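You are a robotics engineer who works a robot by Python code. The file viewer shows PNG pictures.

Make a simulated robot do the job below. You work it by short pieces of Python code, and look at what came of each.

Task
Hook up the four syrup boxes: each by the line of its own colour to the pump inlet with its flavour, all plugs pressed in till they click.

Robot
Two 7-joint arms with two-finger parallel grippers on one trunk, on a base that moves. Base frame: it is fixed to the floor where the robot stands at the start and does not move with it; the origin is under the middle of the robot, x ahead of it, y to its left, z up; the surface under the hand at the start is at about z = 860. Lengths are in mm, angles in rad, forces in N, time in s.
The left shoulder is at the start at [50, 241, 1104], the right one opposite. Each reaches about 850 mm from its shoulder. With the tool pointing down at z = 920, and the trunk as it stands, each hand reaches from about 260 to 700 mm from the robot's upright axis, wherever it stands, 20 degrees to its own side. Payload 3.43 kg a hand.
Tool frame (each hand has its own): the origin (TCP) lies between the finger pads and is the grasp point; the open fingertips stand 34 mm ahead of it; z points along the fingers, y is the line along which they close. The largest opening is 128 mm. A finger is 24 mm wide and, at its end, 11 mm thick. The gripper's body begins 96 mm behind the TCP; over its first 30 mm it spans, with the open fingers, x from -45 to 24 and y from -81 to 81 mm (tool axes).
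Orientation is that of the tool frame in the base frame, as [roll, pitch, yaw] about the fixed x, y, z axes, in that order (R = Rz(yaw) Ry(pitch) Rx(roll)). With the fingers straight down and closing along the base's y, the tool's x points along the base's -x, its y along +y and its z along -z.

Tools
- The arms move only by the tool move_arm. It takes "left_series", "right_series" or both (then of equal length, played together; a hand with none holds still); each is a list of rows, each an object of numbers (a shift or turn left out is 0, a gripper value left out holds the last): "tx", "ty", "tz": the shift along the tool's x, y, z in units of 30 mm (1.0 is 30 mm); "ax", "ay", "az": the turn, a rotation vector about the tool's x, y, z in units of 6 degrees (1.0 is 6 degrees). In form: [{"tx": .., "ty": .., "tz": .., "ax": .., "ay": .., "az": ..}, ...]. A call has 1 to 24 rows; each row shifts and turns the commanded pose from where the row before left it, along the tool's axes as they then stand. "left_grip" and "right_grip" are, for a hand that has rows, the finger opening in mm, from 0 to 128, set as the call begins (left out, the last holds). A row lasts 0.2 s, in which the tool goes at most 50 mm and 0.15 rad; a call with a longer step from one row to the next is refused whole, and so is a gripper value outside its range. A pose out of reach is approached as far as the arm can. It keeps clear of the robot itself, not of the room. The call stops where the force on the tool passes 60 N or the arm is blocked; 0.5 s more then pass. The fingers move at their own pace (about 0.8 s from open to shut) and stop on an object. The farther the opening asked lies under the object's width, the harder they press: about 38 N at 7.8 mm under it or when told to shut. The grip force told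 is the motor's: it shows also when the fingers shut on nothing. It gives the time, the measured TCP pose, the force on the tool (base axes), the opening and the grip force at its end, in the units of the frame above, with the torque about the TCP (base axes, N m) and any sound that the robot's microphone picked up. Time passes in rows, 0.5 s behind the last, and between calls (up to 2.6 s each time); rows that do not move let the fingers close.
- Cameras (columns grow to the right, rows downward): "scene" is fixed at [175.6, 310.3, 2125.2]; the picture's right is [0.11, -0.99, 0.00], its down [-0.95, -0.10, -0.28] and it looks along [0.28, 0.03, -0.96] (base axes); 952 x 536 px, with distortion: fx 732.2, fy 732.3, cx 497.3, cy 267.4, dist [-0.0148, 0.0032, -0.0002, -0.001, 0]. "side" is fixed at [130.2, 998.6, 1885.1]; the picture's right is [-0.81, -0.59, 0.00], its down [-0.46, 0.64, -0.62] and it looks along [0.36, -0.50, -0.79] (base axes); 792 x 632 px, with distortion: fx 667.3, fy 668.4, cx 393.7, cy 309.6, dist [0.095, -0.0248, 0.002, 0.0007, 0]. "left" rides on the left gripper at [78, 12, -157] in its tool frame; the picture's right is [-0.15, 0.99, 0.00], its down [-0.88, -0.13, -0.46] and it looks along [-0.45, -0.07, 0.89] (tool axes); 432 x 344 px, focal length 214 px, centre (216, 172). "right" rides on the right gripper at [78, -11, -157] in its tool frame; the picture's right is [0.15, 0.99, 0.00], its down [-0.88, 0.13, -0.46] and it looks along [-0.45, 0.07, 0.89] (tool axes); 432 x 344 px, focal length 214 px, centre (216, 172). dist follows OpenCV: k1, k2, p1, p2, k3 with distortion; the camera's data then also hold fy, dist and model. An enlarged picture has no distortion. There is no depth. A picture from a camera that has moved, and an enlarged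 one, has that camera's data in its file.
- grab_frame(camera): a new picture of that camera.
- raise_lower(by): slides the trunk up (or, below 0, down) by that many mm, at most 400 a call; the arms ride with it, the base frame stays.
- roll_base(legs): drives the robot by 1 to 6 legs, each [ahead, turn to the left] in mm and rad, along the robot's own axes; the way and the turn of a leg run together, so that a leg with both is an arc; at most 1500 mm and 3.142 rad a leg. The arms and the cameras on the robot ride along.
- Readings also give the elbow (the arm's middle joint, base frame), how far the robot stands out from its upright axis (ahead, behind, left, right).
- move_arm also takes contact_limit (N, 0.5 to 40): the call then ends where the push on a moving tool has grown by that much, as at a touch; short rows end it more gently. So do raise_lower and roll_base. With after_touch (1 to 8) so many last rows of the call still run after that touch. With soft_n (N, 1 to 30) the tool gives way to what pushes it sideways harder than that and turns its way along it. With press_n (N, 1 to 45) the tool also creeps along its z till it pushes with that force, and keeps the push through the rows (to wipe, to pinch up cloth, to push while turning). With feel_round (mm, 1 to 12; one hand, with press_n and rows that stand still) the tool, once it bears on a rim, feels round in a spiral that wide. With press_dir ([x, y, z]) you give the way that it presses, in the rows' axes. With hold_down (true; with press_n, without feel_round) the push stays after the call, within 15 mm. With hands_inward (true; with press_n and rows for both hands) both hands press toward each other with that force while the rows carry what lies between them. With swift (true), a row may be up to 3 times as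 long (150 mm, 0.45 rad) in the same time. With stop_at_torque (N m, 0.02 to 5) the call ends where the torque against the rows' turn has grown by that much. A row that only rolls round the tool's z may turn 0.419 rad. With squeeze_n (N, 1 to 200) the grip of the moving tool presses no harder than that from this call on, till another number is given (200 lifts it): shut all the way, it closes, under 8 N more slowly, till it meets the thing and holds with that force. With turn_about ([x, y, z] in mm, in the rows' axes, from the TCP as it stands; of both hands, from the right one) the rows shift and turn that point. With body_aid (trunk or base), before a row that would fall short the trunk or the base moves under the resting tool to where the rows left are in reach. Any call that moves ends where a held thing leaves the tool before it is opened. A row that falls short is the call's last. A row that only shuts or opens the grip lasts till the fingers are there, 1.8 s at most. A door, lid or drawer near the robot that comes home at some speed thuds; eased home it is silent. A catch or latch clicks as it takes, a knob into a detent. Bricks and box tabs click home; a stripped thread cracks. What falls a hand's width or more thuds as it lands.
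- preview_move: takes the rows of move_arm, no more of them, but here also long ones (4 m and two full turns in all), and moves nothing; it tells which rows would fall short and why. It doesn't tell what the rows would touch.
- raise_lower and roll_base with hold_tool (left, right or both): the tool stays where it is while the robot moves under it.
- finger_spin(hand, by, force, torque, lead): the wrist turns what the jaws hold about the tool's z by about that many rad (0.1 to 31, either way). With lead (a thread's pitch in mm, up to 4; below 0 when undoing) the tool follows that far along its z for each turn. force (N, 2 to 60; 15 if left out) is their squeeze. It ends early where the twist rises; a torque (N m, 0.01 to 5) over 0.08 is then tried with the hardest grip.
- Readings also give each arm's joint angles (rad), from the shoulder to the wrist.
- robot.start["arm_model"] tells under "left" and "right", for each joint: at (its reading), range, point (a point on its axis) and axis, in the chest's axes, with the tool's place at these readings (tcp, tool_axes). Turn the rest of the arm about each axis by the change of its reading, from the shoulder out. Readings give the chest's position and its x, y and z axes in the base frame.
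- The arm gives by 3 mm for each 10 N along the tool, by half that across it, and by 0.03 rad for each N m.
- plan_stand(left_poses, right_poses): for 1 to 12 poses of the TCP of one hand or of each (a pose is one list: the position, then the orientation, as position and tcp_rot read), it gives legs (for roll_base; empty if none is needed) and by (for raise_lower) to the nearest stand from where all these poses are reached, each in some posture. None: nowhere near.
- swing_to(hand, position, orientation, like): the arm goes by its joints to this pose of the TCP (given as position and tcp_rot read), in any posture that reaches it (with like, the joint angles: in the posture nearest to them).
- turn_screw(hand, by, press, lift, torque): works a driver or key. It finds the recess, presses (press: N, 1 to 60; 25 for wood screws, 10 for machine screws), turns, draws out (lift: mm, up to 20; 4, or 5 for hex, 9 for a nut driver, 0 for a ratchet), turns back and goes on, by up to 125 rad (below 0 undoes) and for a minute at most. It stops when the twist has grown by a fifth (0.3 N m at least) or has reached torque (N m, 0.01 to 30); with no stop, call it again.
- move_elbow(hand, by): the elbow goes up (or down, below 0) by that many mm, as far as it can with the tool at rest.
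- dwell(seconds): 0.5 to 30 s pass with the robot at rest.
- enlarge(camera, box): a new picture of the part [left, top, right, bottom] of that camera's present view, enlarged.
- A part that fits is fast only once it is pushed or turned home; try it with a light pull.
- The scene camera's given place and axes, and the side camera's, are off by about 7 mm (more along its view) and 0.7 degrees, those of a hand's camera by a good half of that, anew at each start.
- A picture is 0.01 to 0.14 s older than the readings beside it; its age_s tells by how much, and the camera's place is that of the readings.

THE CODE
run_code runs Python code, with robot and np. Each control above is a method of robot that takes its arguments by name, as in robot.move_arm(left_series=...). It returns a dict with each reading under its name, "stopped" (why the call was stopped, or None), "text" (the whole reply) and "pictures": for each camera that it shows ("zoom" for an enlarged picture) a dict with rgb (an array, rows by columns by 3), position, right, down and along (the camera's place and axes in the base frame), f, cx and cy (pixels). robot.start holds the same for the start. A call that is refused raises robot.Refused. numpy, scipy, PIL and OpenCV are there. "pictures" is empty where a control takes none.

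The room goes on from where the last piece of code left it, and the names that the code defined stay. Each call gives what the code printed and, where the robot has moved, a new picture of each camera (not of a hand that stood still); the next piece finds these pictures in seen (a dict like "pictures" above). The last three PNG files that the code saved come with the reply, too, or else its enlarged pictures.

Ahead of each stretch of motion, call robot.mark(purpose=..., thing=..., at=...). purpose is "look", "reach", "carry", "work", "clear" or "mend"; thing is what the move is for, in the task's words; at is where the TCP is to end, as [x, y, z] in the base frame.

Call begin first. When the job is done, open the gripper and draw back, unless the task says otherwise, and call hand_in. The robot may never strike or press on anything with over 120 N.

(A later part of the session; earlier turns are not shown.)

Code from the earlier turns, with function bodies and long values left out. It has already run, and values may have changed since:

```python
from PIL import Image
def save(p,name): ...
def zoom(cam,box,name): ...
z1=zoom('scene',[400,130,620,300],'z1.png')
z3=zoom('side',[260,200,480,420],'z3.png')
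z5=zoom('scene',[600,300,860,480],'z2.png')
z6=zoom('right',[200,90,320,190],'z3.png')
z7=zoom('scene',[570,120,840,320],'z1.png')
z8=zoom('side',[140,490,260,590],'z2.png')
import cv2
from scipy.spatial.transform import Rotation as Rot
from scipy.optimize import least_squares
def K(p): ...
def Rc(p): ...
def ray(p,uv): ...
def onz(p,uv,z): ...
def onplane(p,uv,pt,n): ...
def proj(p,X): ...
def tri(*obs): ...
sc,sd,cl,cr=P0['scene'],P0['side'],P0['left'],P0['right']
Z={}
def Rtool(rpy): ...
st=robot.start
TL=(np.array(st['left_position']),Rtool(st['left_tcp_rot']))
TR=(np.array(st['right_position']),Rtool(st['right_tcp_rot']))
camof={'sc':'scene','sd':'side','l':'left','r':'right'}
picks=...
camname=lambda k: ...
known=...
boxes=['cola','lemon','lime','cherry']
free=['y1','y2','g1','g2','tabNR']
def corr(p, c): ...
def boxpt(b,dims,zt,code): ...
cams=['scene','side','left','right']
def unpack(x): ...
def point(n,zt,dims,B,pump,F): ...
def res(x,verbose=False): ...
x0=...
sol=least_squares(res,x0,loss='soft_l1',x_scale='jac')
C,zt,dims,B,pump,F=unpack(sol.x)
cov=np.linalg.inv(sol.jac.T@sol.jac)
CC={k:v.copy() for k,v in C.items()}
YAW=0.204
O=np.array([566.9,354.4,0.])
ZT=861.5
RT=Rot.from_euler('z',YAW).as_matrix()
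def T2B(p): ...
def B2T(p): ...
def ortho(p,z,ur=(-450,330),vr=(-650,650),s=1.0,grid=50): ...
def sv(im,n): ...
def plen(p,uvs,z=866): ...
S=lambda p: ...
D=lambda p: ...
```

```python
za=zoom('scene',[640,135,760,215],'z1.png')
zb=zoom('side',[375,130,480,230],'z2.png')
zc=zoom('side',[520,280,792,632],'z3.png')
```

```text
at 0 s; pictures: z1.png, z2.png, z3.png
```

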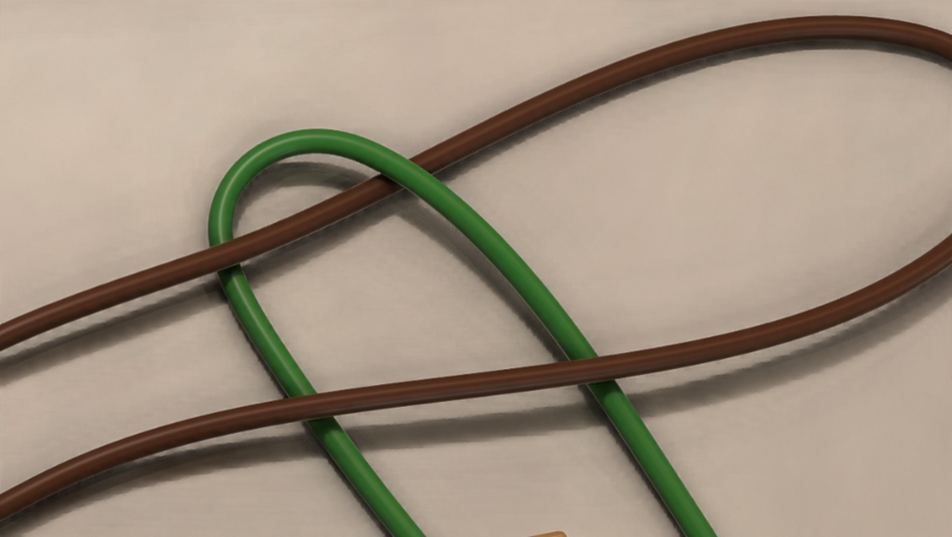

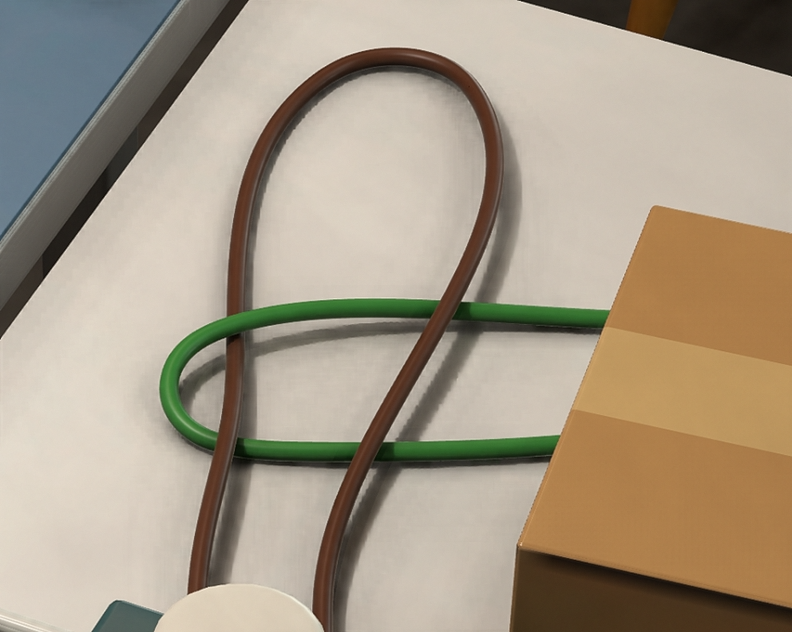

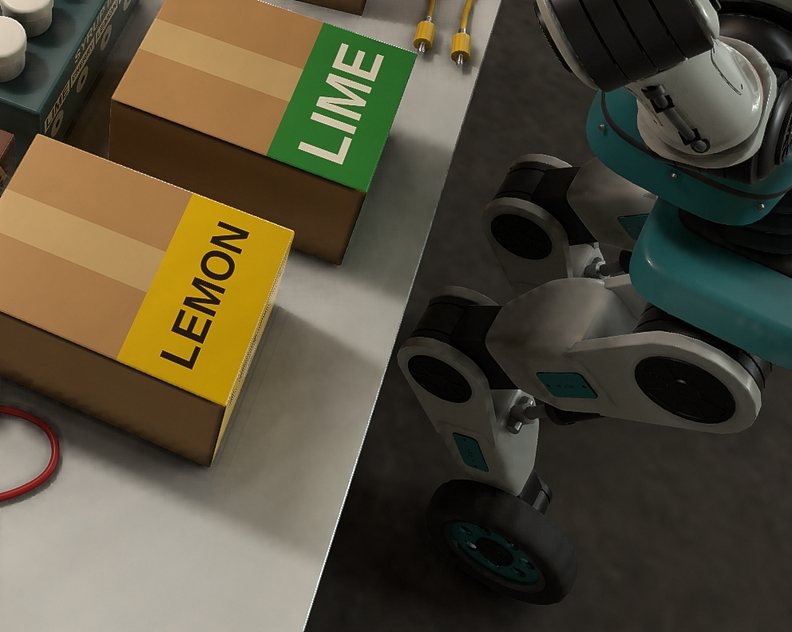

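```python
scC,sdC,clC,crC=corr(sc,CC['scene']),corr(sd,CC['side']),corr(cl,CC['left']),corr(cr,CC['right'])
print('Lknee hub',tri((sdC,(611,483)),(clC,(98,22))), tri((scC,(585,515)),(sdC,(617,468)),(crC,(275,22))))
print('Rknee',tri((scC,(700,525)),(sdC,(665,392)),(crC,(205,15))))
print('wheel',onz(sdC,(640,588),100),onz(sdC,(612,562),150))
for z in (1100,1150,1200,1250): print('chest',onz(scC,(825,490),z),onz(scC,(735,510),z))
for y in (100,130,160): print('hip',onplane(sdC,(718,424),[0,y,0],[0,1,0]),onplane(sdC,(686,345),[0,y-50,0],[0,1,0]))
za=zoom('scene',[520,440,900,536],'z1.png')
zb=zoom('side',[600,0,792,460],'z2.png')
zc=zoom('right',[100,0,432,120],'z3.png')
ps=robot.plan_stand(left_poses=[list(T2B([170,515,897]))+[3.1416,0,3.1416+YAW+0.52]])
print(ps['text'])
ps=robot.plan_stand(left_poses=[list(T2B([125,-195,897]))+[3.1416,0,3.1416+YAW+1.9]])
print(ps['text'])
```

```text
Lknee hub (array([  61.3, -308.4, -213.6]), [124.8, 124.8]) (array([138.7, 129.1, 421.1]), [25.6, 11.0, 15.5])
Rknee (array([ 144. , -127.8,  423.4]), [28.6, 24.5, 7.0])
wheel [-51.1 207.9 100. ] [ 33.1 213.9 150. ]
chest [ 235.4 -113.4 1100. ] [ 196.5    6.2 1100. ]
chest [ 232.4  -92.7 1150. ] [ 195.4   21.1 1150. ]
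chest [ 229.4  -71.9 1200. ] [ 194.3   36.  1200. ]
chest [ 226.4  -51.2 1250. ] [ 193.2   50.9 1250. ]
hip [ 13.1 100.  710.7] [131.2  50.  819.2]
hip [ 16.9 130.  750. ] [131.1  80.  853. ]
hip [ 20.7 160.  789.4] [131.  110.  886.9]
legs: [[0.0, -1.429], [-530.3, 0.0], [0.0, 0.906]]
by: 0.0
legs: [[0.0, -1.571], [-75.0, 0.0], [0.0, 0.524]]
by: 0.0
at 0 s; pictures: scene, side, z1.png, z2.png, z3.png
```

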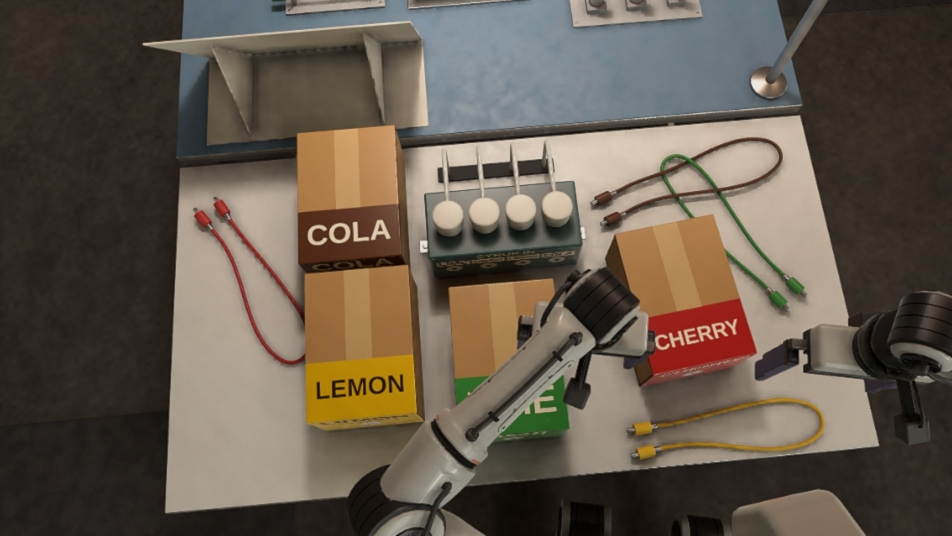

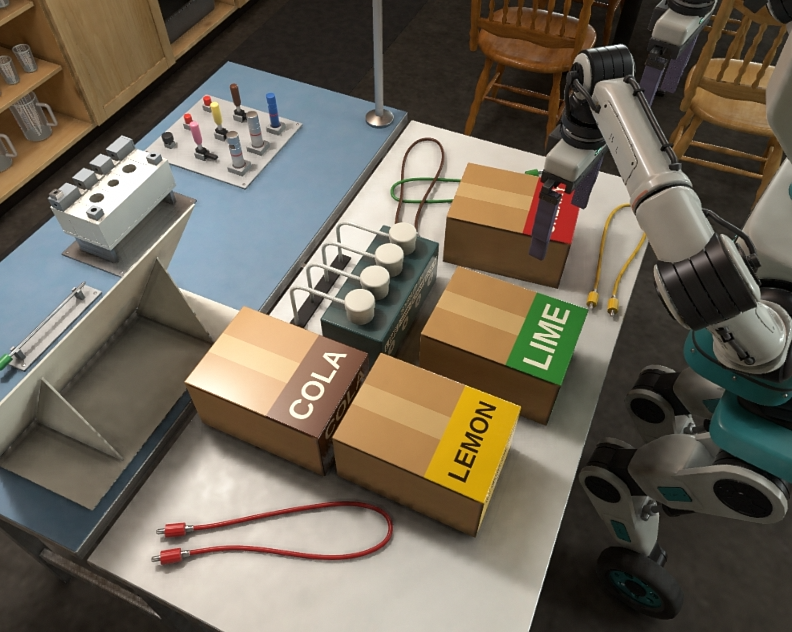

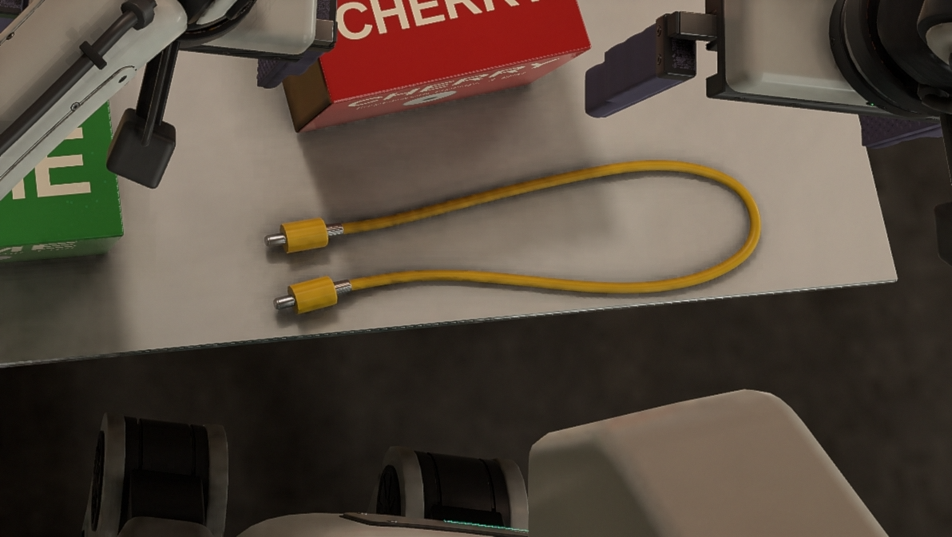

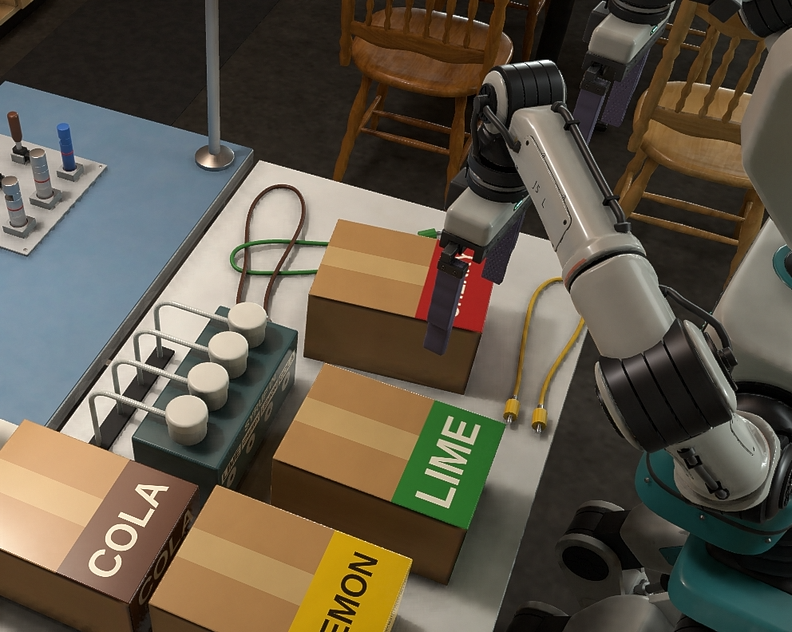

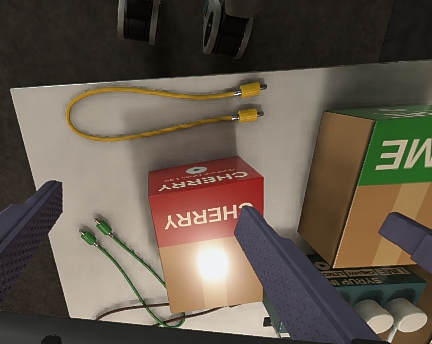

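```python
from scipy.spatial.transform import Slerp
from scipy.interpolate import PchipInterpolator
last=dict(robot.start)
def Rat(al,tau=0,roll=0):
    a=np.radians(al)+YAW; t=np.radians(tau); d=np.array([np.cos(a),np.sin(a),0]); e=np.array([0,0,1.])
    z=np.sin(t)*d-np.cos(t)*e; x=-(np.cos(t)*d+np.sin(t)*e); R=np.stack([x,np.cross(z,x),z],1)
    return Rot.from_rotvec(d*np.radians(roll)).as_matrix()@R
def PT(u,v,h): return T2B([u,v,ZT+h])
def TP(p): q=B2T(p); q[...,2]-=ZT; return q
def cur(hand='left'): return np.array(last[hand+'_position'],float),Rtool(last[hand+'_tcp_rot'])
def angs(R):
    y=R[:,1]; d=np.cross(y,[0,0,1.]); d/=np.linalg.norm(d)
    return np.degrees(np.arctan2(d[1],d[0])-YAW),np.degrees(np.arctan2(R[:,2]@d,-R[2,2])),np.degrees(np.arcsin(y[2]))
def rows_from(poses,start):
    rows=[];p,R=start
    for q,S_ in poses:
        t=R.T@(q-p)/30; a=Rot.from_matrix(R.T@S_).as_rotvec()/np.radians(6)
        rows.append(dict(zip(('tx','ty','tz','ax','ay','az'),[round(float(x),4) for x in (*t,*a)]))); p,R=q,S_
    return rows
def chaikin(W,n=4):
    W=np.array(W,float)
    for _ in range(n):
        if len(W)<3: break
        Q=[W[0]]
        for i in range(len(W)-1):
            a,b=W[i],W[i+1]
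            if i>0: Q.append(.75*a+.25*b)
            if i<len(W)-2: Q.append(.25*a+.75*b)
        Q.append(W[-1]); W=np.array(Q)
    return W
def timed(W,step=35,astep=6.5,ramp=2.5,n=None):
    # W rows: u,v,h,alpha,tau,roll ; returns samples with eased speed
    W=np.array(W,float); D_=np.diff(W,axis=0)
    c=np.maximum(np.linalg.norm(D_[:,:3],axis=1)/step,np.linalg.norm(D_[:,3:],axis=1)/astep)+1e-9
    s=np.r_[0,np.cumsum(c)]; N=n or int(np.ceil(s[-1]+min(ramp,s[-1])))
    N=max(N,1); k=np.arange(N)+.5; w=np.minimum(1,np.minimum(k,N-k)/ramp); t=np.cumsum(w)/w.sum()*s[-1]
    return np.stack([np.interp(t,s,W[:,j]) for j in range(W.shape[1])],1)
def state(hand='left',near=None):
    p,R=cur(hand); a=list(angs(R))
    if near is not None: a[0]+=360*round((near-a[0])/360)
    else: a[0]=(a[0]+180)%360-180
    return np.r_[TP(p),a]
def toposes(Wt): return [(PT(*w[:3]),Rat(*w[3:6])) for w in Wt]
def plan(way,hand='left',near=None,smooth=4,**k):
    W=[state(hand,near)]+[list(w)+[0]*(6-len(w)) for w in way]
    return timed(chaikin(W,smooth),**k)
def show(r):
    for h in('left','right'):
        if h+'_position' in r:
            print(h,'uvh,ang',np.round(state(h),1),'F(table)',np.round(np.array(r[h+'_ft_force'])@RT,1),'T',r[h+'_wrist_torque'],'w',r[h+'_gripper_width'],'gf',r[h+'_gripper_force'],'q',np.round(r[h+'_joint angles'],2).tolist())
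    print('t',r.get('time'),'stopped',r['stopped'],{k:v for k,v in r.items() if k not in robot.start and k!='pictures'}, 'base',r.get('robot x, y, heading'),'chest',r.get('chest position'))
def upd(r):
    global last
    last={**last,**r}; return r
def prev(Wt,hand='left'):
    rows=rows_from(toposes(Wt),cur(hand)); return robot.preview_move(**{hand+'_series':rows})['text']
def go(Wt,hand='left',grip=None,quiet=False,**k):
    rows=rows_from(toposes(Wt),cur(hand)); assert len(rows)<=24,len(rows)
    a={hand+'_series':rows,**k}
    if grip is not None: a[hand+'_grip']=grip
    r=upd(robot.move_arm(**a))
    if not quiet: show(r)
    return r
def mark(purpose,thing,w): robot.mark(purpose=purpose,thing=thing,at=[round(float(x),1) for x in PT(*w[:3])])
print(state(),state('right'))
W1=plan([(-104,133,270,-90,-4),(-104,133,190,-90,-4),(-104,133,84,-90,-4)],astep=7.5)
print(W1); print(prev(W1))
def arc(w0,c,degs):
    out=[]
    for a in degs:
        M=Rot.from_euler('z',a,degrees=True).as_matrix()[:2,:2]; w=np.array(w0,float).copy(); w[:2]=np.array(c)+M@(w[:2]-np.array(c)); w[3]+=a; out.append(w)
    return out
A=arc([-104,148,84,-90,-4,0],(-254,246),np.linspace(0,90,7))
print(np.array(A)); print(prev(np.vstack([W1[-1:],A])))
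```

```text
[-214.6  -78.4  310.3  -11.5    0.1    0. ] [-281.9 -369.9  362.   -11.7   -0.1    0.1]
[[-212.6  -74.6  309.6  -13.     0.     0. ]
 [-206.6  -63.   307.4  -17.3   -0.2    0. ]
 [-196.5  -43.7  303.7  -24.4   -0.6    0. ]
 [-186.4  -24.4  300.   -31.6   -0.9    0. ]
 [-176.3   -5.1  296.3  -38.7   -1.3    0. ]
 [-166.2   14.2  292.4  -45.9   -1.7    0. ]
 [-156.1   33.5  288.3  -53.1   -2.1    0. ]
 [-146.    52.7  283.8  -60.2   -2.4    0. ]
 [-135.9   72.   278.6  -67.4   -2.8    0. ]
 [-125.8   91.3  272.1  -74.5   -3.2    0. ]
 [-115.7  110.6  262.6  -81.7   -3.6    0. ]
 [-105.8  129.5  243.8  -88.7   -3.9    0. ]
 [-104.   133.   211.1  -90.    -4.     0. ]
 [-104.   133.   177.7  -90.    -4.     0. ]
 [-104.   133.   144.2  -90.    -4.     0. ]
 [-104.   133.   110.8  -90.    -4.     0. ]
 [-104.   133.    90.7  -90.    -4.     0. ]
 [-104.   133.    84.   -90.    -4.     0. ]]
every row is in reach
[[-104.   148.    84.   -90.    -4.     0. ]
 [ -83.7  190.2   84.   -75.    -4.     0. ]
 [ -75.1  236.1   84.   -60.    -4.     0. ]
 [ -78.6  282.8   84.   -45.    -4.     0. ]
 [ -94.1  326.9   84.   -30.    -4.     0. ]
 [-120.5  365.5   84.   -15.    -4.     0. ]
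 [-156.   396.    84.     0.    -4.     0. ]]
every row is in reach
at 0 s; pictures: scene, side
```

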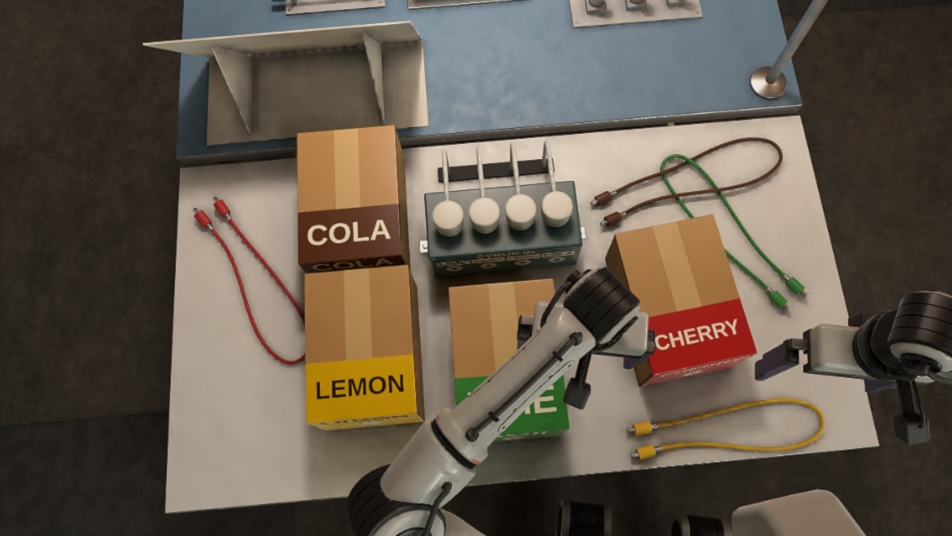

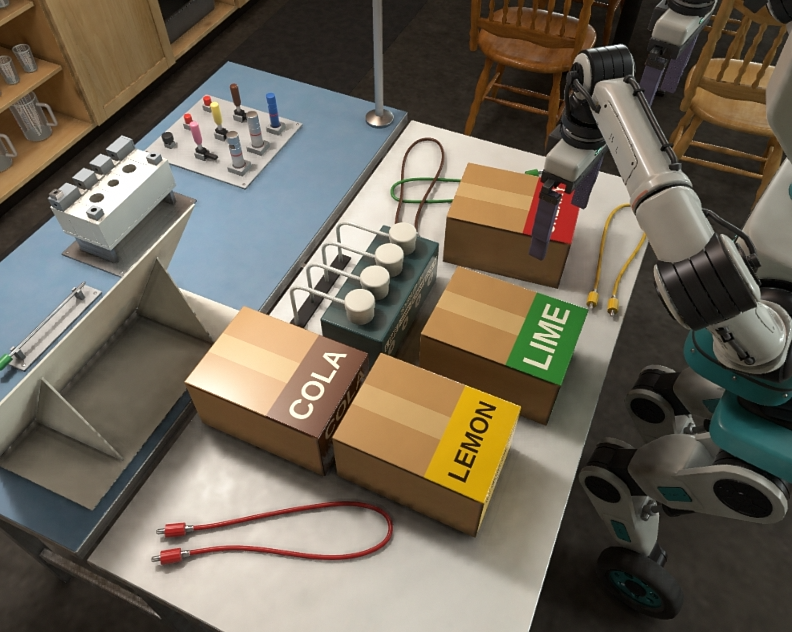

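```python
W1=plan([(-114,134,270,-90,-4),(-114,134,190,-90,-4),(-114,134,84,-90,-4)],astep=7.5,step=32)
mark('reach','LEMON syrup box',W1[-1])
r=go(W1)
```

```text
left uvh,ang [-113.8  136.2   84.2  -89.8   -4.    -0.1] F(table) [0.6 0.6 0.7] T [-0.01, -0.03, 0.0] w 128.2 gf 0.1 q [-0.57, 2.01, 0.51, 1.66, 1.87, -1.47, -1.06]
right uvh,ang [-282.  -369.7  362.1  -11.7   -0.1    0.1] F(table) [-0.1 -0.5  0.1] T [-0.01, 0.01, 0.0] w 127.9 gf 0.0 q [2.36, 0.29, -1.48, 1.31, -0.86, 2.01, -1.92]
t 4.0 stopped None {"left joints allow a turn about the tool's z of": [1.92, -4.363]} base [-2.2, 1.7, 0.002] chest [0.3, 0.2, 1103.0]
at 4 s; pictures: scene, left, side
```

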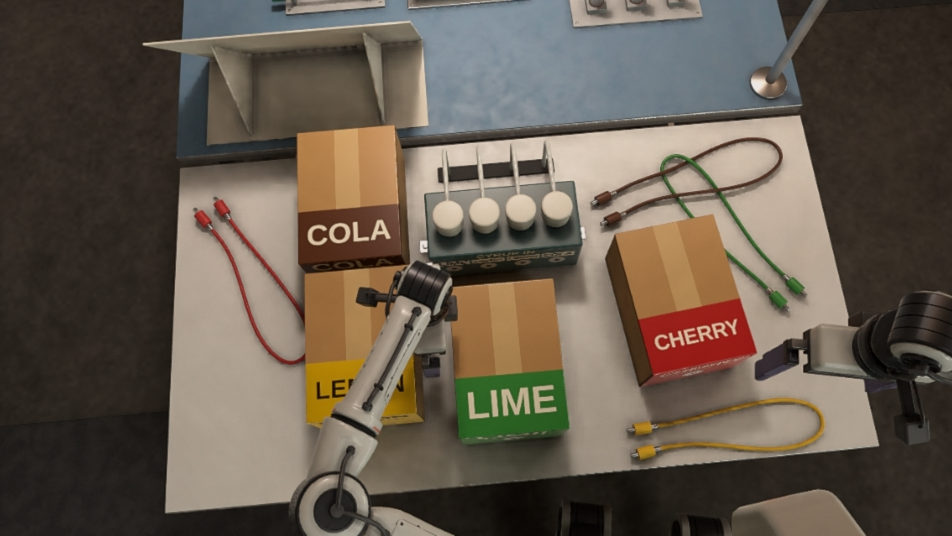

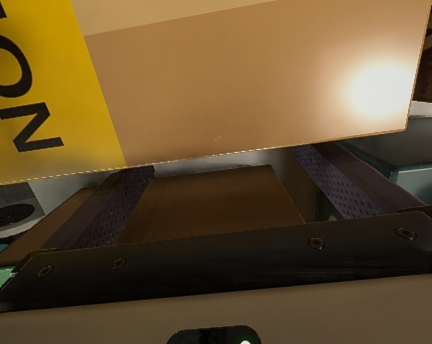

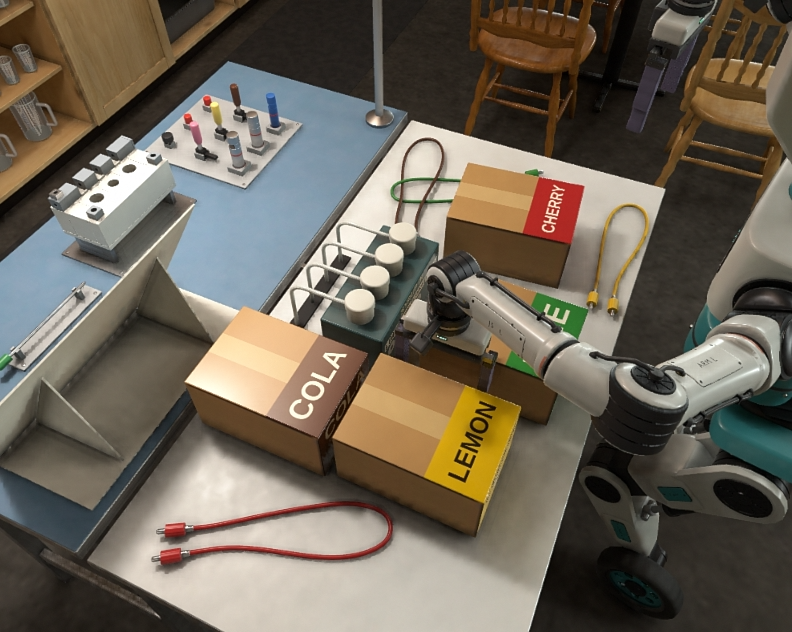

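```python
A=arc([-114,155,84,-90,-4,0],(-256,246),np.linspace(0,45,16))
W=plan(A,smooth=0,step=12,astep=3.5)
mark('work','LEMON syrup box',W[-1]); print(len(W))
r=go(W)
```

```text
17
left uvh,ang [-85.7 274.5  86.2 -47.6  -2.7   0.6] F(table) [10.5 -9.9  1.5] T [-0.2, -0.38, -1.02] w 128.2 gf 0.1 q [-0.63, 1.99, 0.44, 1.17, 1.93, -1.51, -0.82]
right uvh,ang [-279.7 -370.5  360.7  -11.7   -0.1    0.1] F(table) [-0.   0.4 -0.8] T [-0.04, 0.0, -0.01] w 127.9 gf 0.2 q [2.36, 0.29, -1.48, 1.31, -0.86, 2.01, -1.92]
t 7.8 stopped None {"left joints allow a turn about the tool's z of": [2.094, -4.189]} base [-2.2, 1.7, 0.002] chest [1.7, 0.0, 1103.8]
at 8 s; pictures: scene, left, side
```

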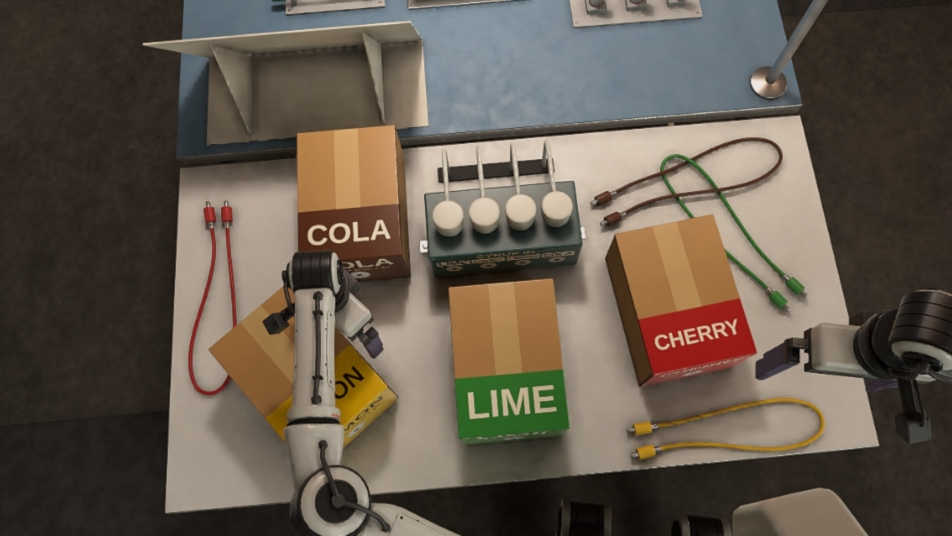

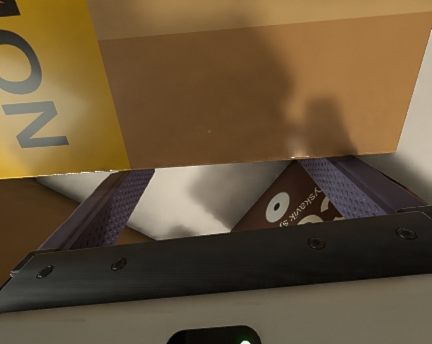

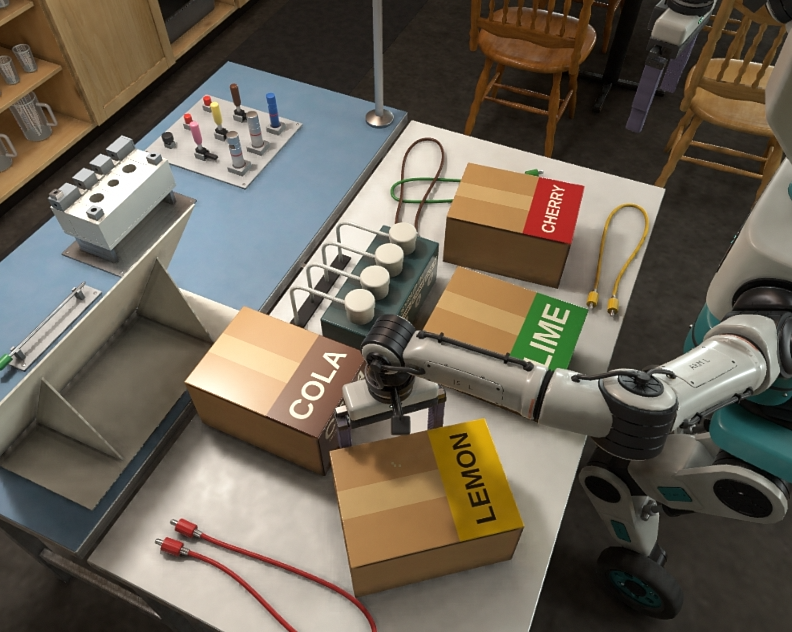

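```python
def SC(): return corr(seen['scene'],CC['scene'])
def SD(): return corr(seen['side'],CC['side'])
def orthoZ(cam,z,ur,vr,s=2.0,grid=50):
    p0=corr(seen[cam],CC[cam])
    X=np.array([T2B([u,v,z]) for u in ur for v in vr]); uv=proj(p0,X)
    H,Wd=seen[cam]['rgb'].shape[:2]
    box=[int(max(0,uv[:,0].min()-3)),int(max(0,uv[:,1].min()-3)),int(min(Wd,uv[:,0].max()+3)),int(min(H,uv[:,1].max()+3))]
    p=robot.enlarge(camera=cam,box=box)['pictures']['zoom']
    return ortho(corr(p,CC[cam]),z,ur,vr,s,grid)
sv(orthoZ('scene',866,(-400,280),(100,650),1.3),'z1.png')
for n,uv in {'BL':(209,347),'FR':(382,391),'FL':(343,443)}.items(): print(n,TP(onz(SC(),uv,ZT+128)))
for n,uv in {'BR':(330,450),'FR':(485,420),'FL':(523,525),'BL':(351,568)}.items(): print(n,TP(onz(SD(),uv,ZT+128)))
```

```text
BL [-120.9  482.5  128. ]
FR [-214.9  212.2  128. ]
FL [-288.3  274.6  128. ]
BR [-20.3 349.  128. ]
FR [-210.9  206.6  128. ]
FL [-311.3  336.   128. ]
BL [-124.8  484.5  128. ]
at 8 s; pictures: z1.png
```

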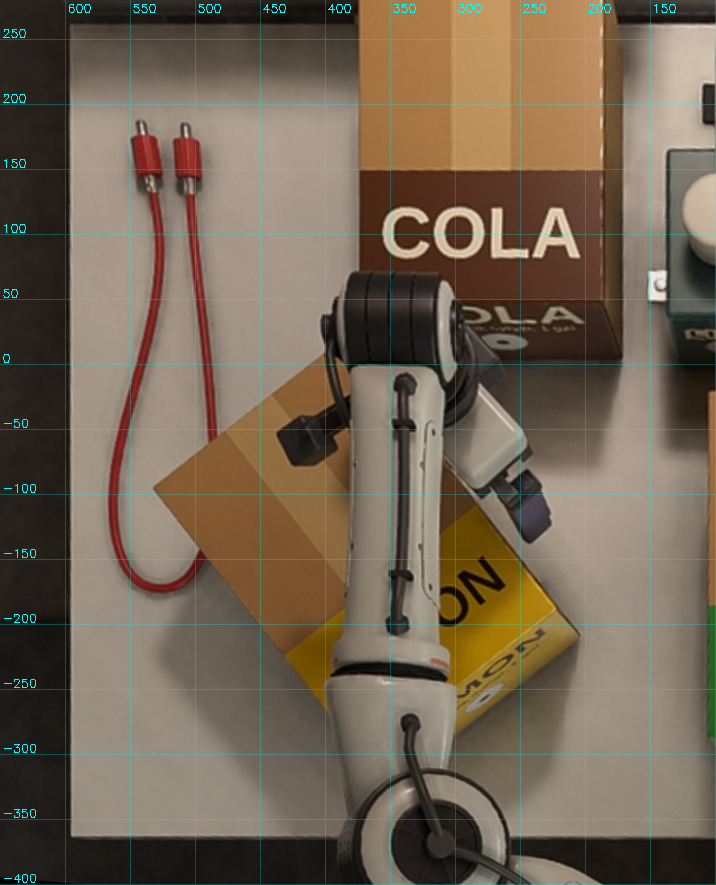

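```python
def R2(a): return np.array([[np.cos(a),-np.sin(a)],[np.sin(a),np.cos(a)]])
def pushsim(b,path,n_box,c=121,mu=0.9):
    # b: u,v,yaw ; path: contact point positions ; n_box: inward normal (box axes)
    b=np.array(b,float); out=[b.copy()]; n=np.array(n_box,float); t=np.array([-n[1],n[0]]); half=120 if abs(n[0])>.5 else 85
    for q in path:
        r=R2(b[2]).T@(q-b[:2]); pen=r@n+half
        if pen<=0: last_r=r; out.append(b.copy()); continue
        r0=locals().get('last_r',r-pen*n); r0=r0-(r0@n+half)*n
        v=r-r0; k=np.array([-r0[1],r0[0]]); M=np.eye(2)+np.outer(k,k)/c**2; f=np.linalg.solve(M,v)
        if abs(f@t)>mu*(f@n):
            d=n+mu*np.sign(f@t)*t; f=d*pen/(n@M@d)
        b[:2]+=R2(b[2])@f; b[2]+=k@f/c**2; last_r=R2(b[2]).T@(q-b[:2]); out.append(b.copy())
    return np.array(out),last_r
def corners(b): return {n:b[:2]+R2(b[2])@np.array(l) for n,l in dict(BL=(120,85),BR=(120,-85),FR=(-120,-85),FL=(-120,85)).items()}
p1=[np.array([-44,160.+i]) for i in range(8)]+[np.array([-256,246])+R2(a)@np.array([212,-79]) for a in np.radians(np.linspace(0,42.5,200))]
for c in (100,110,120,130,147):
    o,r_=pushsim([-133.7,245.6,0],p1,(0,1),c); print(c,o[-1][:2],np.degrees(o[-1][2]),p1[-1],r_)
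for x in (91,106):
  for dirs in [(40,70),(45,75),(50,80),(55,80),(60,85)]:
    b0=np.array([-167,344,np.radians(37)]); q=b0[:2]+R2(b0[2])@np.array([x,-85.01]); path=[]
    for a in np.radians(np.linspace(*dirs,135)): q=q+np.array([-np.sin(a),np.cos(a)]); path.append(q)
    o,r_=pushsim(b0,path,(0,1),120); BL=np.array([corners(b)['BL'] for b in o])
    print(x,dirs,o[-1][:2],round(np.degrees(o[-1][2])),{k:np.round(v) for k,v in corners(o[-1]).items()},'v at u=-165',round(np.interp(165,-BL[:,0],BL[:,1])))
```

```text
100 [-169.9  327.3] 45.12766872171425 [-46.3 331. ] [ 89.8 -85. ]
110 [-169.9  336. ] 41.10893435088213 [-46.3 331. ] [ 89.8 -85. ]
120 [-169.3  344. ] 37.396335756082046 [-46.3 331. ] [ 89.8 -85. ]
130 [-168.3  351.2] 34.00730239987543 [-46.3 331. ] [ 89.8 -85. ]
147 [-166.   361.9] 28.977696740503934 [-46.3 331. ] [ 89.8 -85. ]
91 (40, 70) [-273.1  376.5] 57 {'BL': array([-280.,  523.]), 'BR': array([-137.,  432.]), 'FR': array([-266.,  230.]), 'FL': array([-409.,  321.])} v at u=-165 502
91 (45, 75) [-280.7  372.8] 55 {'BL': array([-280.,  520.]), 'BR': array([-142.,  421.]), 'FR': array([-281.,  226.]), 'FL': array([-419.,  324.])} v at u=-165 501
91 (50, 80) [-287.2  369.2] 51 {'BL': array([-279.,  516.]), 'BR': array([-146.,  410.]), 'FR': array([-295.,  222.]), 'FL': array([-428.,  328.])} v at u=-165 499
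91 (55, 80) [-290.4  367.9] 50 {'BL': array([-278.,  514.]), 'BR': array([-148.,  404.]), 'FR': array([-303.,  221.]), 'FL': array([-433.,  331.])} v at u=-165 498
91 (60, 85) [-294.8  364.5] 46 {'BL': array([-273.,  510.]), 'BR': array([-150.,  393.]), 'FR': array([-316.,  219.]), 'FL': array([-439.,  336.])} v at u=-165 496
106 (40, 70) [-267.6  368.3] 59 {'BL': array([-280.,  515.]), 'BR': array([-133.,  428.]), 'FR': array([-255.,  222.]), 'FL': array([-402.,  308.])} v at u=-165 500
106 (45, 75) [-275.8  364.3] 57 {'BL': array([-281.,  511.]), 'BR': array([-139.,  418.]), 'FR': array([-270.,  217.]), 'FL': array([-413.,  310.])} v at u=-165 498
106 (50, 80) [-283.1  360.6] 54 {'BL': array([-281.,  508.]), 'BR': array([-144.,  408.]), 'FR': array([-285.,  214.]), 'FL': array([-422.,  313.])} v at u=-165 497
106 (55, 80) [-286.7  359.2] 52 {'BL': array([-281.,  506.]), 'BR': array([-146.,  402.]), 'FR': array([-293.,  212.]), 'FL': array([-427.,  316.])} v at u=-165 496
106 (60, 85) [-290.9  356.6] 49 {'BL': array([-277.,  503.]), 'BR': array([-148.,  393.]), 'FR': array([-304.,  210.]), 'FL': array([-434.,  321.])} v at u=-165 494
at 8 s; pictures: none, as the robot has not moved
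```

```python
for x in (91,):
  for n in (80,95,110):
   for dirs in [(10,50),(20,55),(30,55),(30,30),(45,20),(55,15)]:
    b0=np.array([-167,344,np.radians(37)]); q=b0[:2]+R2(b0[2])@np.array([x,-85.01]); path=[]
    for a in np.radians(np.linspace(*dirs,n)): q=q+np.array([-np.sin(a),np.cos(a)]); path.append(q)
    o,r_=pushsim(b0,path,(0,1),120); BL=np.array([corners(b)['BL'] for b in o])
    print(n,dirs,o[-1][:2],round(np.degrees(o[-1][2])),*[k+str(np.round(v)) for k,v in corners(o[-1]).items()],'v@-165',round(np.interp(165,-BL[:,0],BL[:,1])),r_)
```

```text
80 (10, 50) [-205.   375.2] 54 BL[-203.  522.] BR[-65. 422.] FR[-207.  228.] FL[-345.  329.] v@-165 510 [ 91.5 -85. ]
80 (20, 55) [-214.2  372.8] 52 BL[-208.  520.] BR[-74. 416.] FR[-220.  226.] FL[-355.  330.] v@-165 507 [ 91.3 -85. ]
80 (30, 55) [-220.1  371.4] 51 BL[-211.  518.] BR[-79. 412.] FR[-229.  225.] FL[-361.  331.] v@-165 505 [ 91.2 -85. ]
80 (30, 30) [-205.6  376.9] 54 BL[-203.  524.] BR[-66. 423.] FR[-208.  230.] FL[-345.  330.] v@-165 507 [ 91.2 -85. ]
80 (45, 20) [-208.4  376.4] 53 BL[-204.  523.] BR[-68. 421.] FR[-213.  229.] FL[-349.  332.] v@-165 504 [ 90.9 -85. ]
80 (55, 15) [-210.9  375.5] 52 BL[-204.  522.] BR[-70. 418.] FR[-217.  229.] FL[-352.  333.] v@-165 502 [ 90.7 -85. ]
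95 (10, 50) [-210.7  380.5] 57 BL[-217.  527.] BR[-74. 435.] FR[-204.  234.] FL[-347.  326.] v@-165 511 [ 91.5 -85. ]
95 (20, 55) [-221.8  377.5] 56 BL[-224.  525.] BR[-84. 429.] FR[-219.  230.] FL[-360.  326.] v@-165 508 [ 91.3 -85. ]
95 (30, 55) [-229.   375.7] 54 BL[-228.  523.] BR[-90. 424.] FR[-230.  229.] FL[-368.  328.] v@-165 505 [ 91.2 -85. ]
95 (30, 30) [-211.5  382.6] 57 BL[-218.  530.] BR[-75. 437.] FR[-205.  236.] FL[-348.  328.] v@-165 507 [ 91.2 -85. ]
95 (45, 20) [-215.   382.1] 56 BL[-219.  529.] BR[-78. 435.] FR[-211.  235.] FL[-352.  330.] v@-165 504 [ 90.9 -85. ]
95 (55, 15) [-218.1  381.1] 55 BL[-219.  528.] BR[-80. 431.] FR[-217.  234.] FL[-356.  331.] v@-165 501 [ 90.7 -85. ]
110 (10, 50) [-215.9  385.7] 61 BL[-232.  532.] BR[-83. 449.] FR[-200.  239.] FL[-349.  322.] v@-165 512 [ 91.5 -85. ]
110 (20, 55) [-228.9  382.1] 59 BL[-240.  529.] BR[-94. 441.] FR[-218.  235.] FL[-364.  323.] v@-165 508 [ 91.4 -85. ]
110 (30, 55) [-237.5  379.9] 58 BL[-245.  527.] BR[-101.  436.] FR[-230.  233.] FL[-374.  324.] v@-165 505 [ 91.2 -85. ]
110 (30, 30) [-217.   388.3] 61 BL[-232.  535.] BR[-84. 451.] FR[-202.  242.] FL[-350.  325.] v@-165 507 [ 91.2 -85. ]
110 (45, 20) [-221.2  387.8] 59 BL[-233.  534.] BR[-87. 448.] FR[-209.  241.] FL[-355.  328.] v@-165 503 [ 90.9 -85. ]
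110 (55, 15) [-225.   386.6] 58 BL[-234.  533.] BR[-90. 444.] FR[-216.  240.] FL[-360.  329.] v@-165 501 [ 90.8 -85. ]
at 8 s; pictures: none, as the robot has not moved
```

```python
s0=state(); print(s0)
def cpt(w): a=np.radians(w[3]); return w[:2]+69.5*np.array([-np.sin(a),np.cos(a)])-13.6*np.array([np.cos(a),np.sin(a)])
q=cpt(s0); way=[]
for i,a in enumerate(np.radians(np.linspace(45,25,115))):
    q=q+np.array([-np.sin(a),np.cos(a)])
    if i%5==4:
        w=s0.copy(); w[3]=s0[3]+22*(i+1)/115; w[:2]=0; w[:2]=q-cpt(w); way.append(w)
W=plan(way,smooth=0,step=12,astep=3.5); print(len(W),W[-1])
mark('work','LEMON syrup box',W[-1])
r=go(W)
s1=state(); a=np.radians(s1[3]); back=np.array([np.cos(a),np.sin(a)])
b=s1[:2]+20*back
W=plan([(*b,86,s1[3],-3),(*(b+5*back),200,s1[3],-3),(b[0]+25,b[1]-50,215,-20,-3),(-31,14,215,0,-4),(-31,14,190,0,-4),(-31,14,84,0,-4)],step=34)
print(W); print(prev(W))
```

```text
[-85.7 274.5  86.2 -47.6  -2.7   0.6]
11 [-126.9  356.6   86.2  -25.6   -2.7    0.6]
left uvh,ang [-129.6  358.3   85.7  -25.6   -2.4    0.5] F(table) [12.6 -7.4  0.1] T [-0.17, -0.41, -0.93] w 127.8 gf 0.0 q [-0.47, 1.85, 0.34, 1.05, 1.83, -1.6, -0.65]
right uvh,ang [-279.5 -370.2  360.7  -11.7   -0.1    0.1] F(table) [-0.4  0.5 -1.1] T [-0.01, 0.0, -0.02] w 127.9 gf 0.1 q [2.36, 0.29, -1.48, 1.31, -0.86, 2.01, -1.92]
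t 10.4 stopped None {"left joints allow a turn about the tool's z of": [2.269, -3.665]} base [-2.2, 1.7, 0.002] chest [1.8, 0.3, 1103.8]
[[-123.6  355.4   85.8  -25.6   -2.6    0.4]
 [-113.3  350.5  100.   -25.6   -2.9    0.1]
 [-109.8  348.8  132.8  -25.6   -3.     0. ]
 [-107.9  347.   165.8  -25.5   -3.     0. ]
 [-102.9  337.2  196.7  -24.4   -3.     0. ]
 [ -92.3  310.2  210.1  -21.5   -3.     0. ]
 [ -84.1  278.3  212.7  -18.8   -3.1    0. ]
 [ -76.9  246.   214.   -16.4   -3.2    0. ]
 [ -70.1  213.6  214.7  -14.    -3.3    0. ]
 [ -63.6  181.1  214.9  -11.7   -3.4    0. ]
 [ -57.2  148.6  215.    -9.4   -3.5    0. ]
 [ -50.9  116.1  214.7   -7.2   -3.6    0. ]
 [ -44.6   83.7  213.9   -4.9   -3.8    0. ]
 [ -38.2   51.2  212.    -2.6   -3.9    0. ]
 [ -32.    19.2  206.8   -0.4   -4.     0. ]
 [ -31.    14.   176.7    0.    -4.     0. ]
 [ -31.    14.   143.6    0.    -4.     0. ]
 [ -31.    14.   110.5    0.    -4.     0. ]
 [ -31.    14.    90.6    0.    -4.     0. ]
 [ -31.    14.    84.     0.    -4.     0. ]]
every row is in reach
at 10 s; pictures: scene, left, side
```

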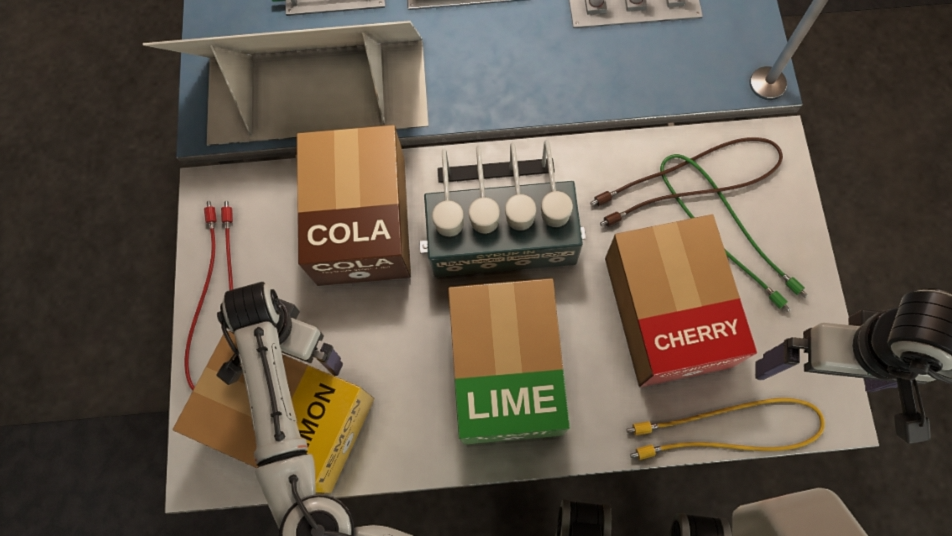

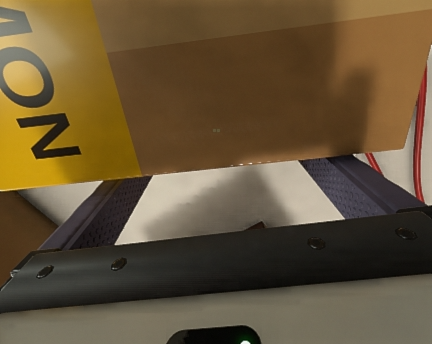

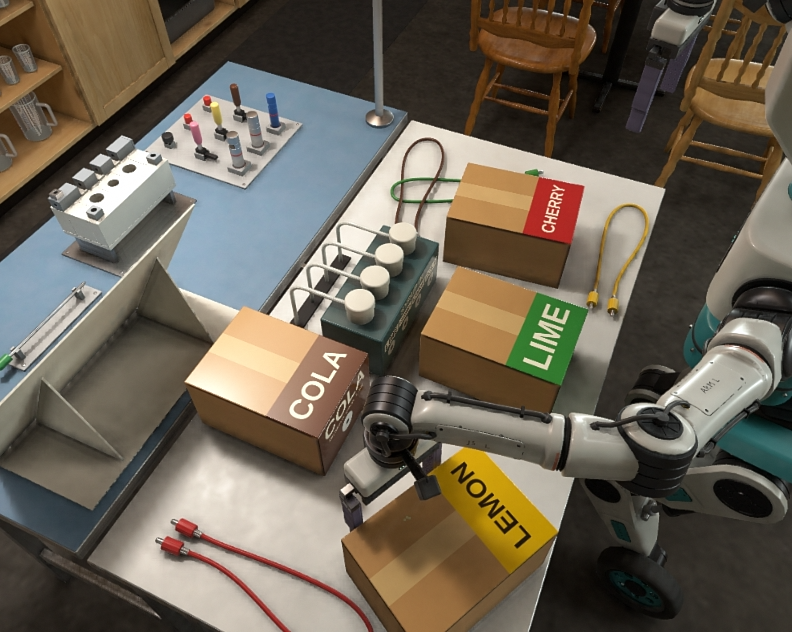

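```python
CMD={}
def apply_rows(pose,rows):
    p,R=pose
    for r_ in rows:
        p=p+R@(30*np.array([r_.get(k,0) for k in('tx','ty','tz')])); R=R@Rot.from_rotvec(np.radians(6)*np.array([r_.get(k,0) for k in('ax','ay','az')])).as_matrix()
    return p,R
m0=(PT(*s0[:3]),Rat(*s0[3:])); m1=(PT(-126.9,356.6,86.2),Rat(-25.6,-2.7,0.6))
CMD['left']=apply_rows((PT(-91.2,282.1,84),Rat(-45,-4)),rows_from([m1],m0))
def meas(hand='left'): return np.array(last[hand+'_position'],float),Rtool(last[hand+'_tcp_rot'])
def cur(hand='left'): return CMD.get(hand) or meas(hand)
def vec(pose,near=None):
    p,R=pose; a=list(angs(R)); a[0]=a[0]+360*round((near-a[0])/360) if near is not None else (a[0]+180)%360-180
    return np.r_[TP(p),a]
def state(hand='left',near=None): return vec(cur(hand),near)
def show(r,hands=('left',)):
    for h in hands:
        print(h,'meas',np.round(vec(meas(h)),1),'aim',np.round(state(h),1),'F',np.round(np.array(r[h+'_ft_force'])@RT,1),'T',np.round(np.array(r[h+'_wrist_torque'])@RT,2).tolist(),'w',r[h+'_gripper_width'],'gf',r[h+'_gripper_force'],'q',np.round(r[h+'_joint angles'],2).tolist())
    print('t',r.get('time'),'stopped',r['stopped'],{k:v for k,v in r.items() if k not in robot.start and k!='pictures' and 'joints allow' not in k}, 'base',r.get('robot x, y, heading'),'chest',r.get('chest position'))
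def sync(hand='left'): CMD.pop(hand,None)
def go(Wt,hand='left',grip=None,quiet=False,**k):
    st_=cur(hand); rows=rows_from(toposes(Wt),st_); assert len(rows)<=24,len(rows)
    a={hand+'_series':rows,**k}
    if grip is not None: a[hand+'_grip']=grip
    r=upd(robot.move_arm(**a)); CMD[hand]=apply_rows(st_,rows)
    if not quiet: show(r,(hand,))
    if r['stopped'] or 'press_n' in k or 'soft_n' in k: sync(hand)
    return r
s1=state(); print(s1); a=np.radians(s1[3]); back=np.array([np.cos(a),np.sin(a)])
b=s1[:2]+28*back
W=plan([(*b,86,s1[3],-3),(*(b+5*back),200,s1[3],-3),(b[0]+25,b[1]-50,215,-20,-3),(-31,14,215,0,-4),(-31,14,190,0,-4),(-31,14,84,0,-4)],step=34)
mark('reach','LIME syrup box',W[-1])
r=go(W)
```

```text
[-136.1  362.2   85.8  -23.    -4.1    0.5]
left meas [-31.9  11.9  83.4  -0.2  -4.1  -0.2] aim [-31.  14.  84.  -0.  -4.   0.] F [-0.1 -0.9  0.4] T [0.01, 0.02, 0.04] w 128.0 gf 0.1 q [-0.96, 2.44, 0.72, 1.24, 2.19, -1.42, 0.48]
t 14.7 stopped None {} base [-2.2, 1.7, 0.002] chest [-0.5, 0.4, 1102.6]
at 15 s; pictures: scene, left, side
```

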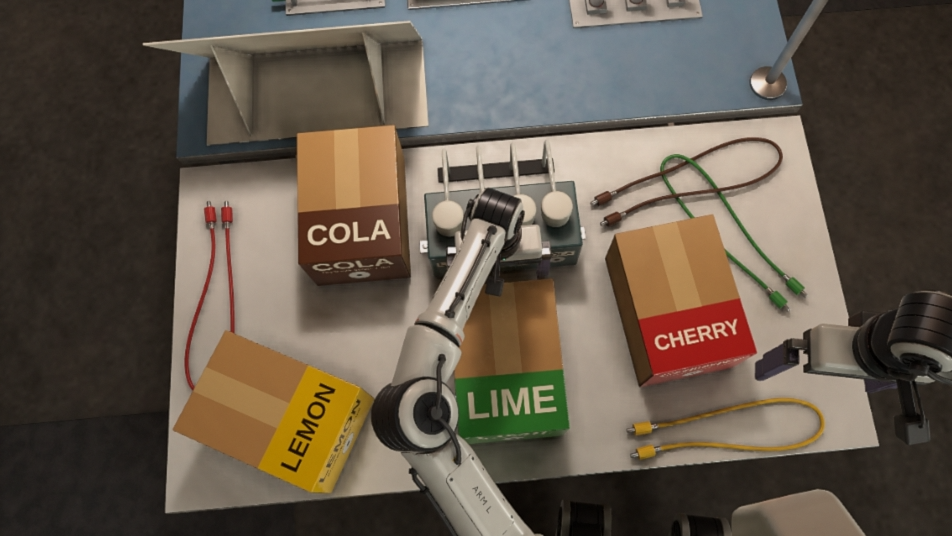

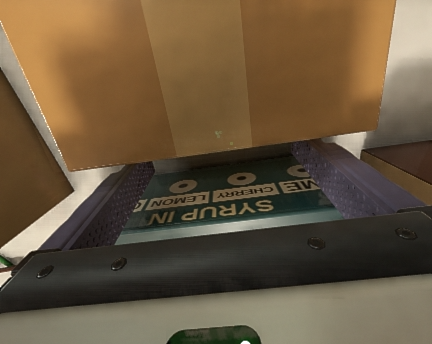

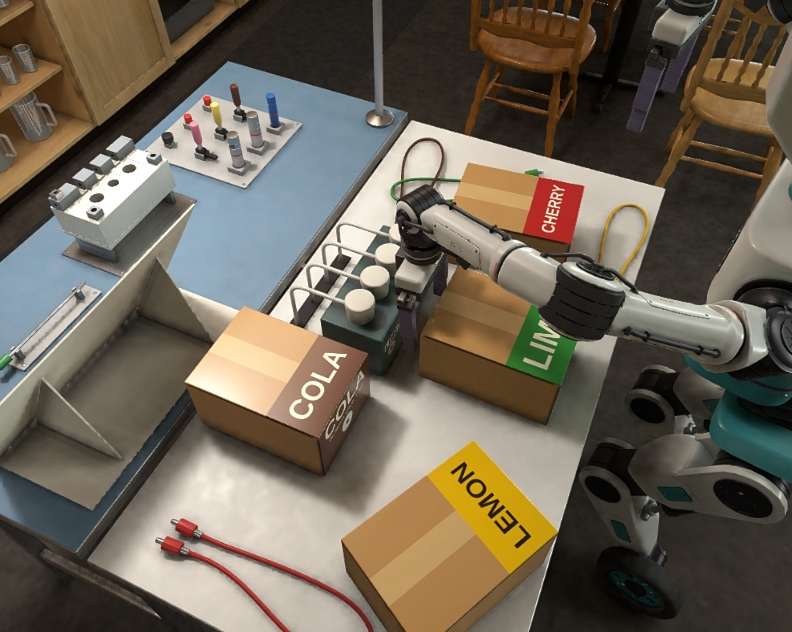

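```python
OBS={}
OBS['in0']=zoom('left',[150,145,300,230],'z1.png')
OBS['in0']['tool']=meas()
W=plan([(-110,15,84,0,-4)],smooth=0,step=11)
mark('work','LIME syrup box',W[-1])
r=go(W)
OBS['in1']=zoom('left',[130,150,320,240],'z2.png'); OBS['in1']['tool']=meas()
```

```text
left meas [-101.5   15.    84.9    0.1   -1.9   -0.3] aim [-110.   15.   84.   -0.   -4.    0.] F [19.1  0.7  0. ] T [0.0, -0.58, 0.0] w 128.0 gf 0.0 q [-0.74, 2.27, 0.64, 1.66, 2.09, -1.35, 0.68]
t 17.1 stopped None {} base [-2.1, 1.7, 0.002] chest [1.2, 0.5, 1103.4]
at 17 s; pictures: scene, left, side, z1.png, z2.png
```

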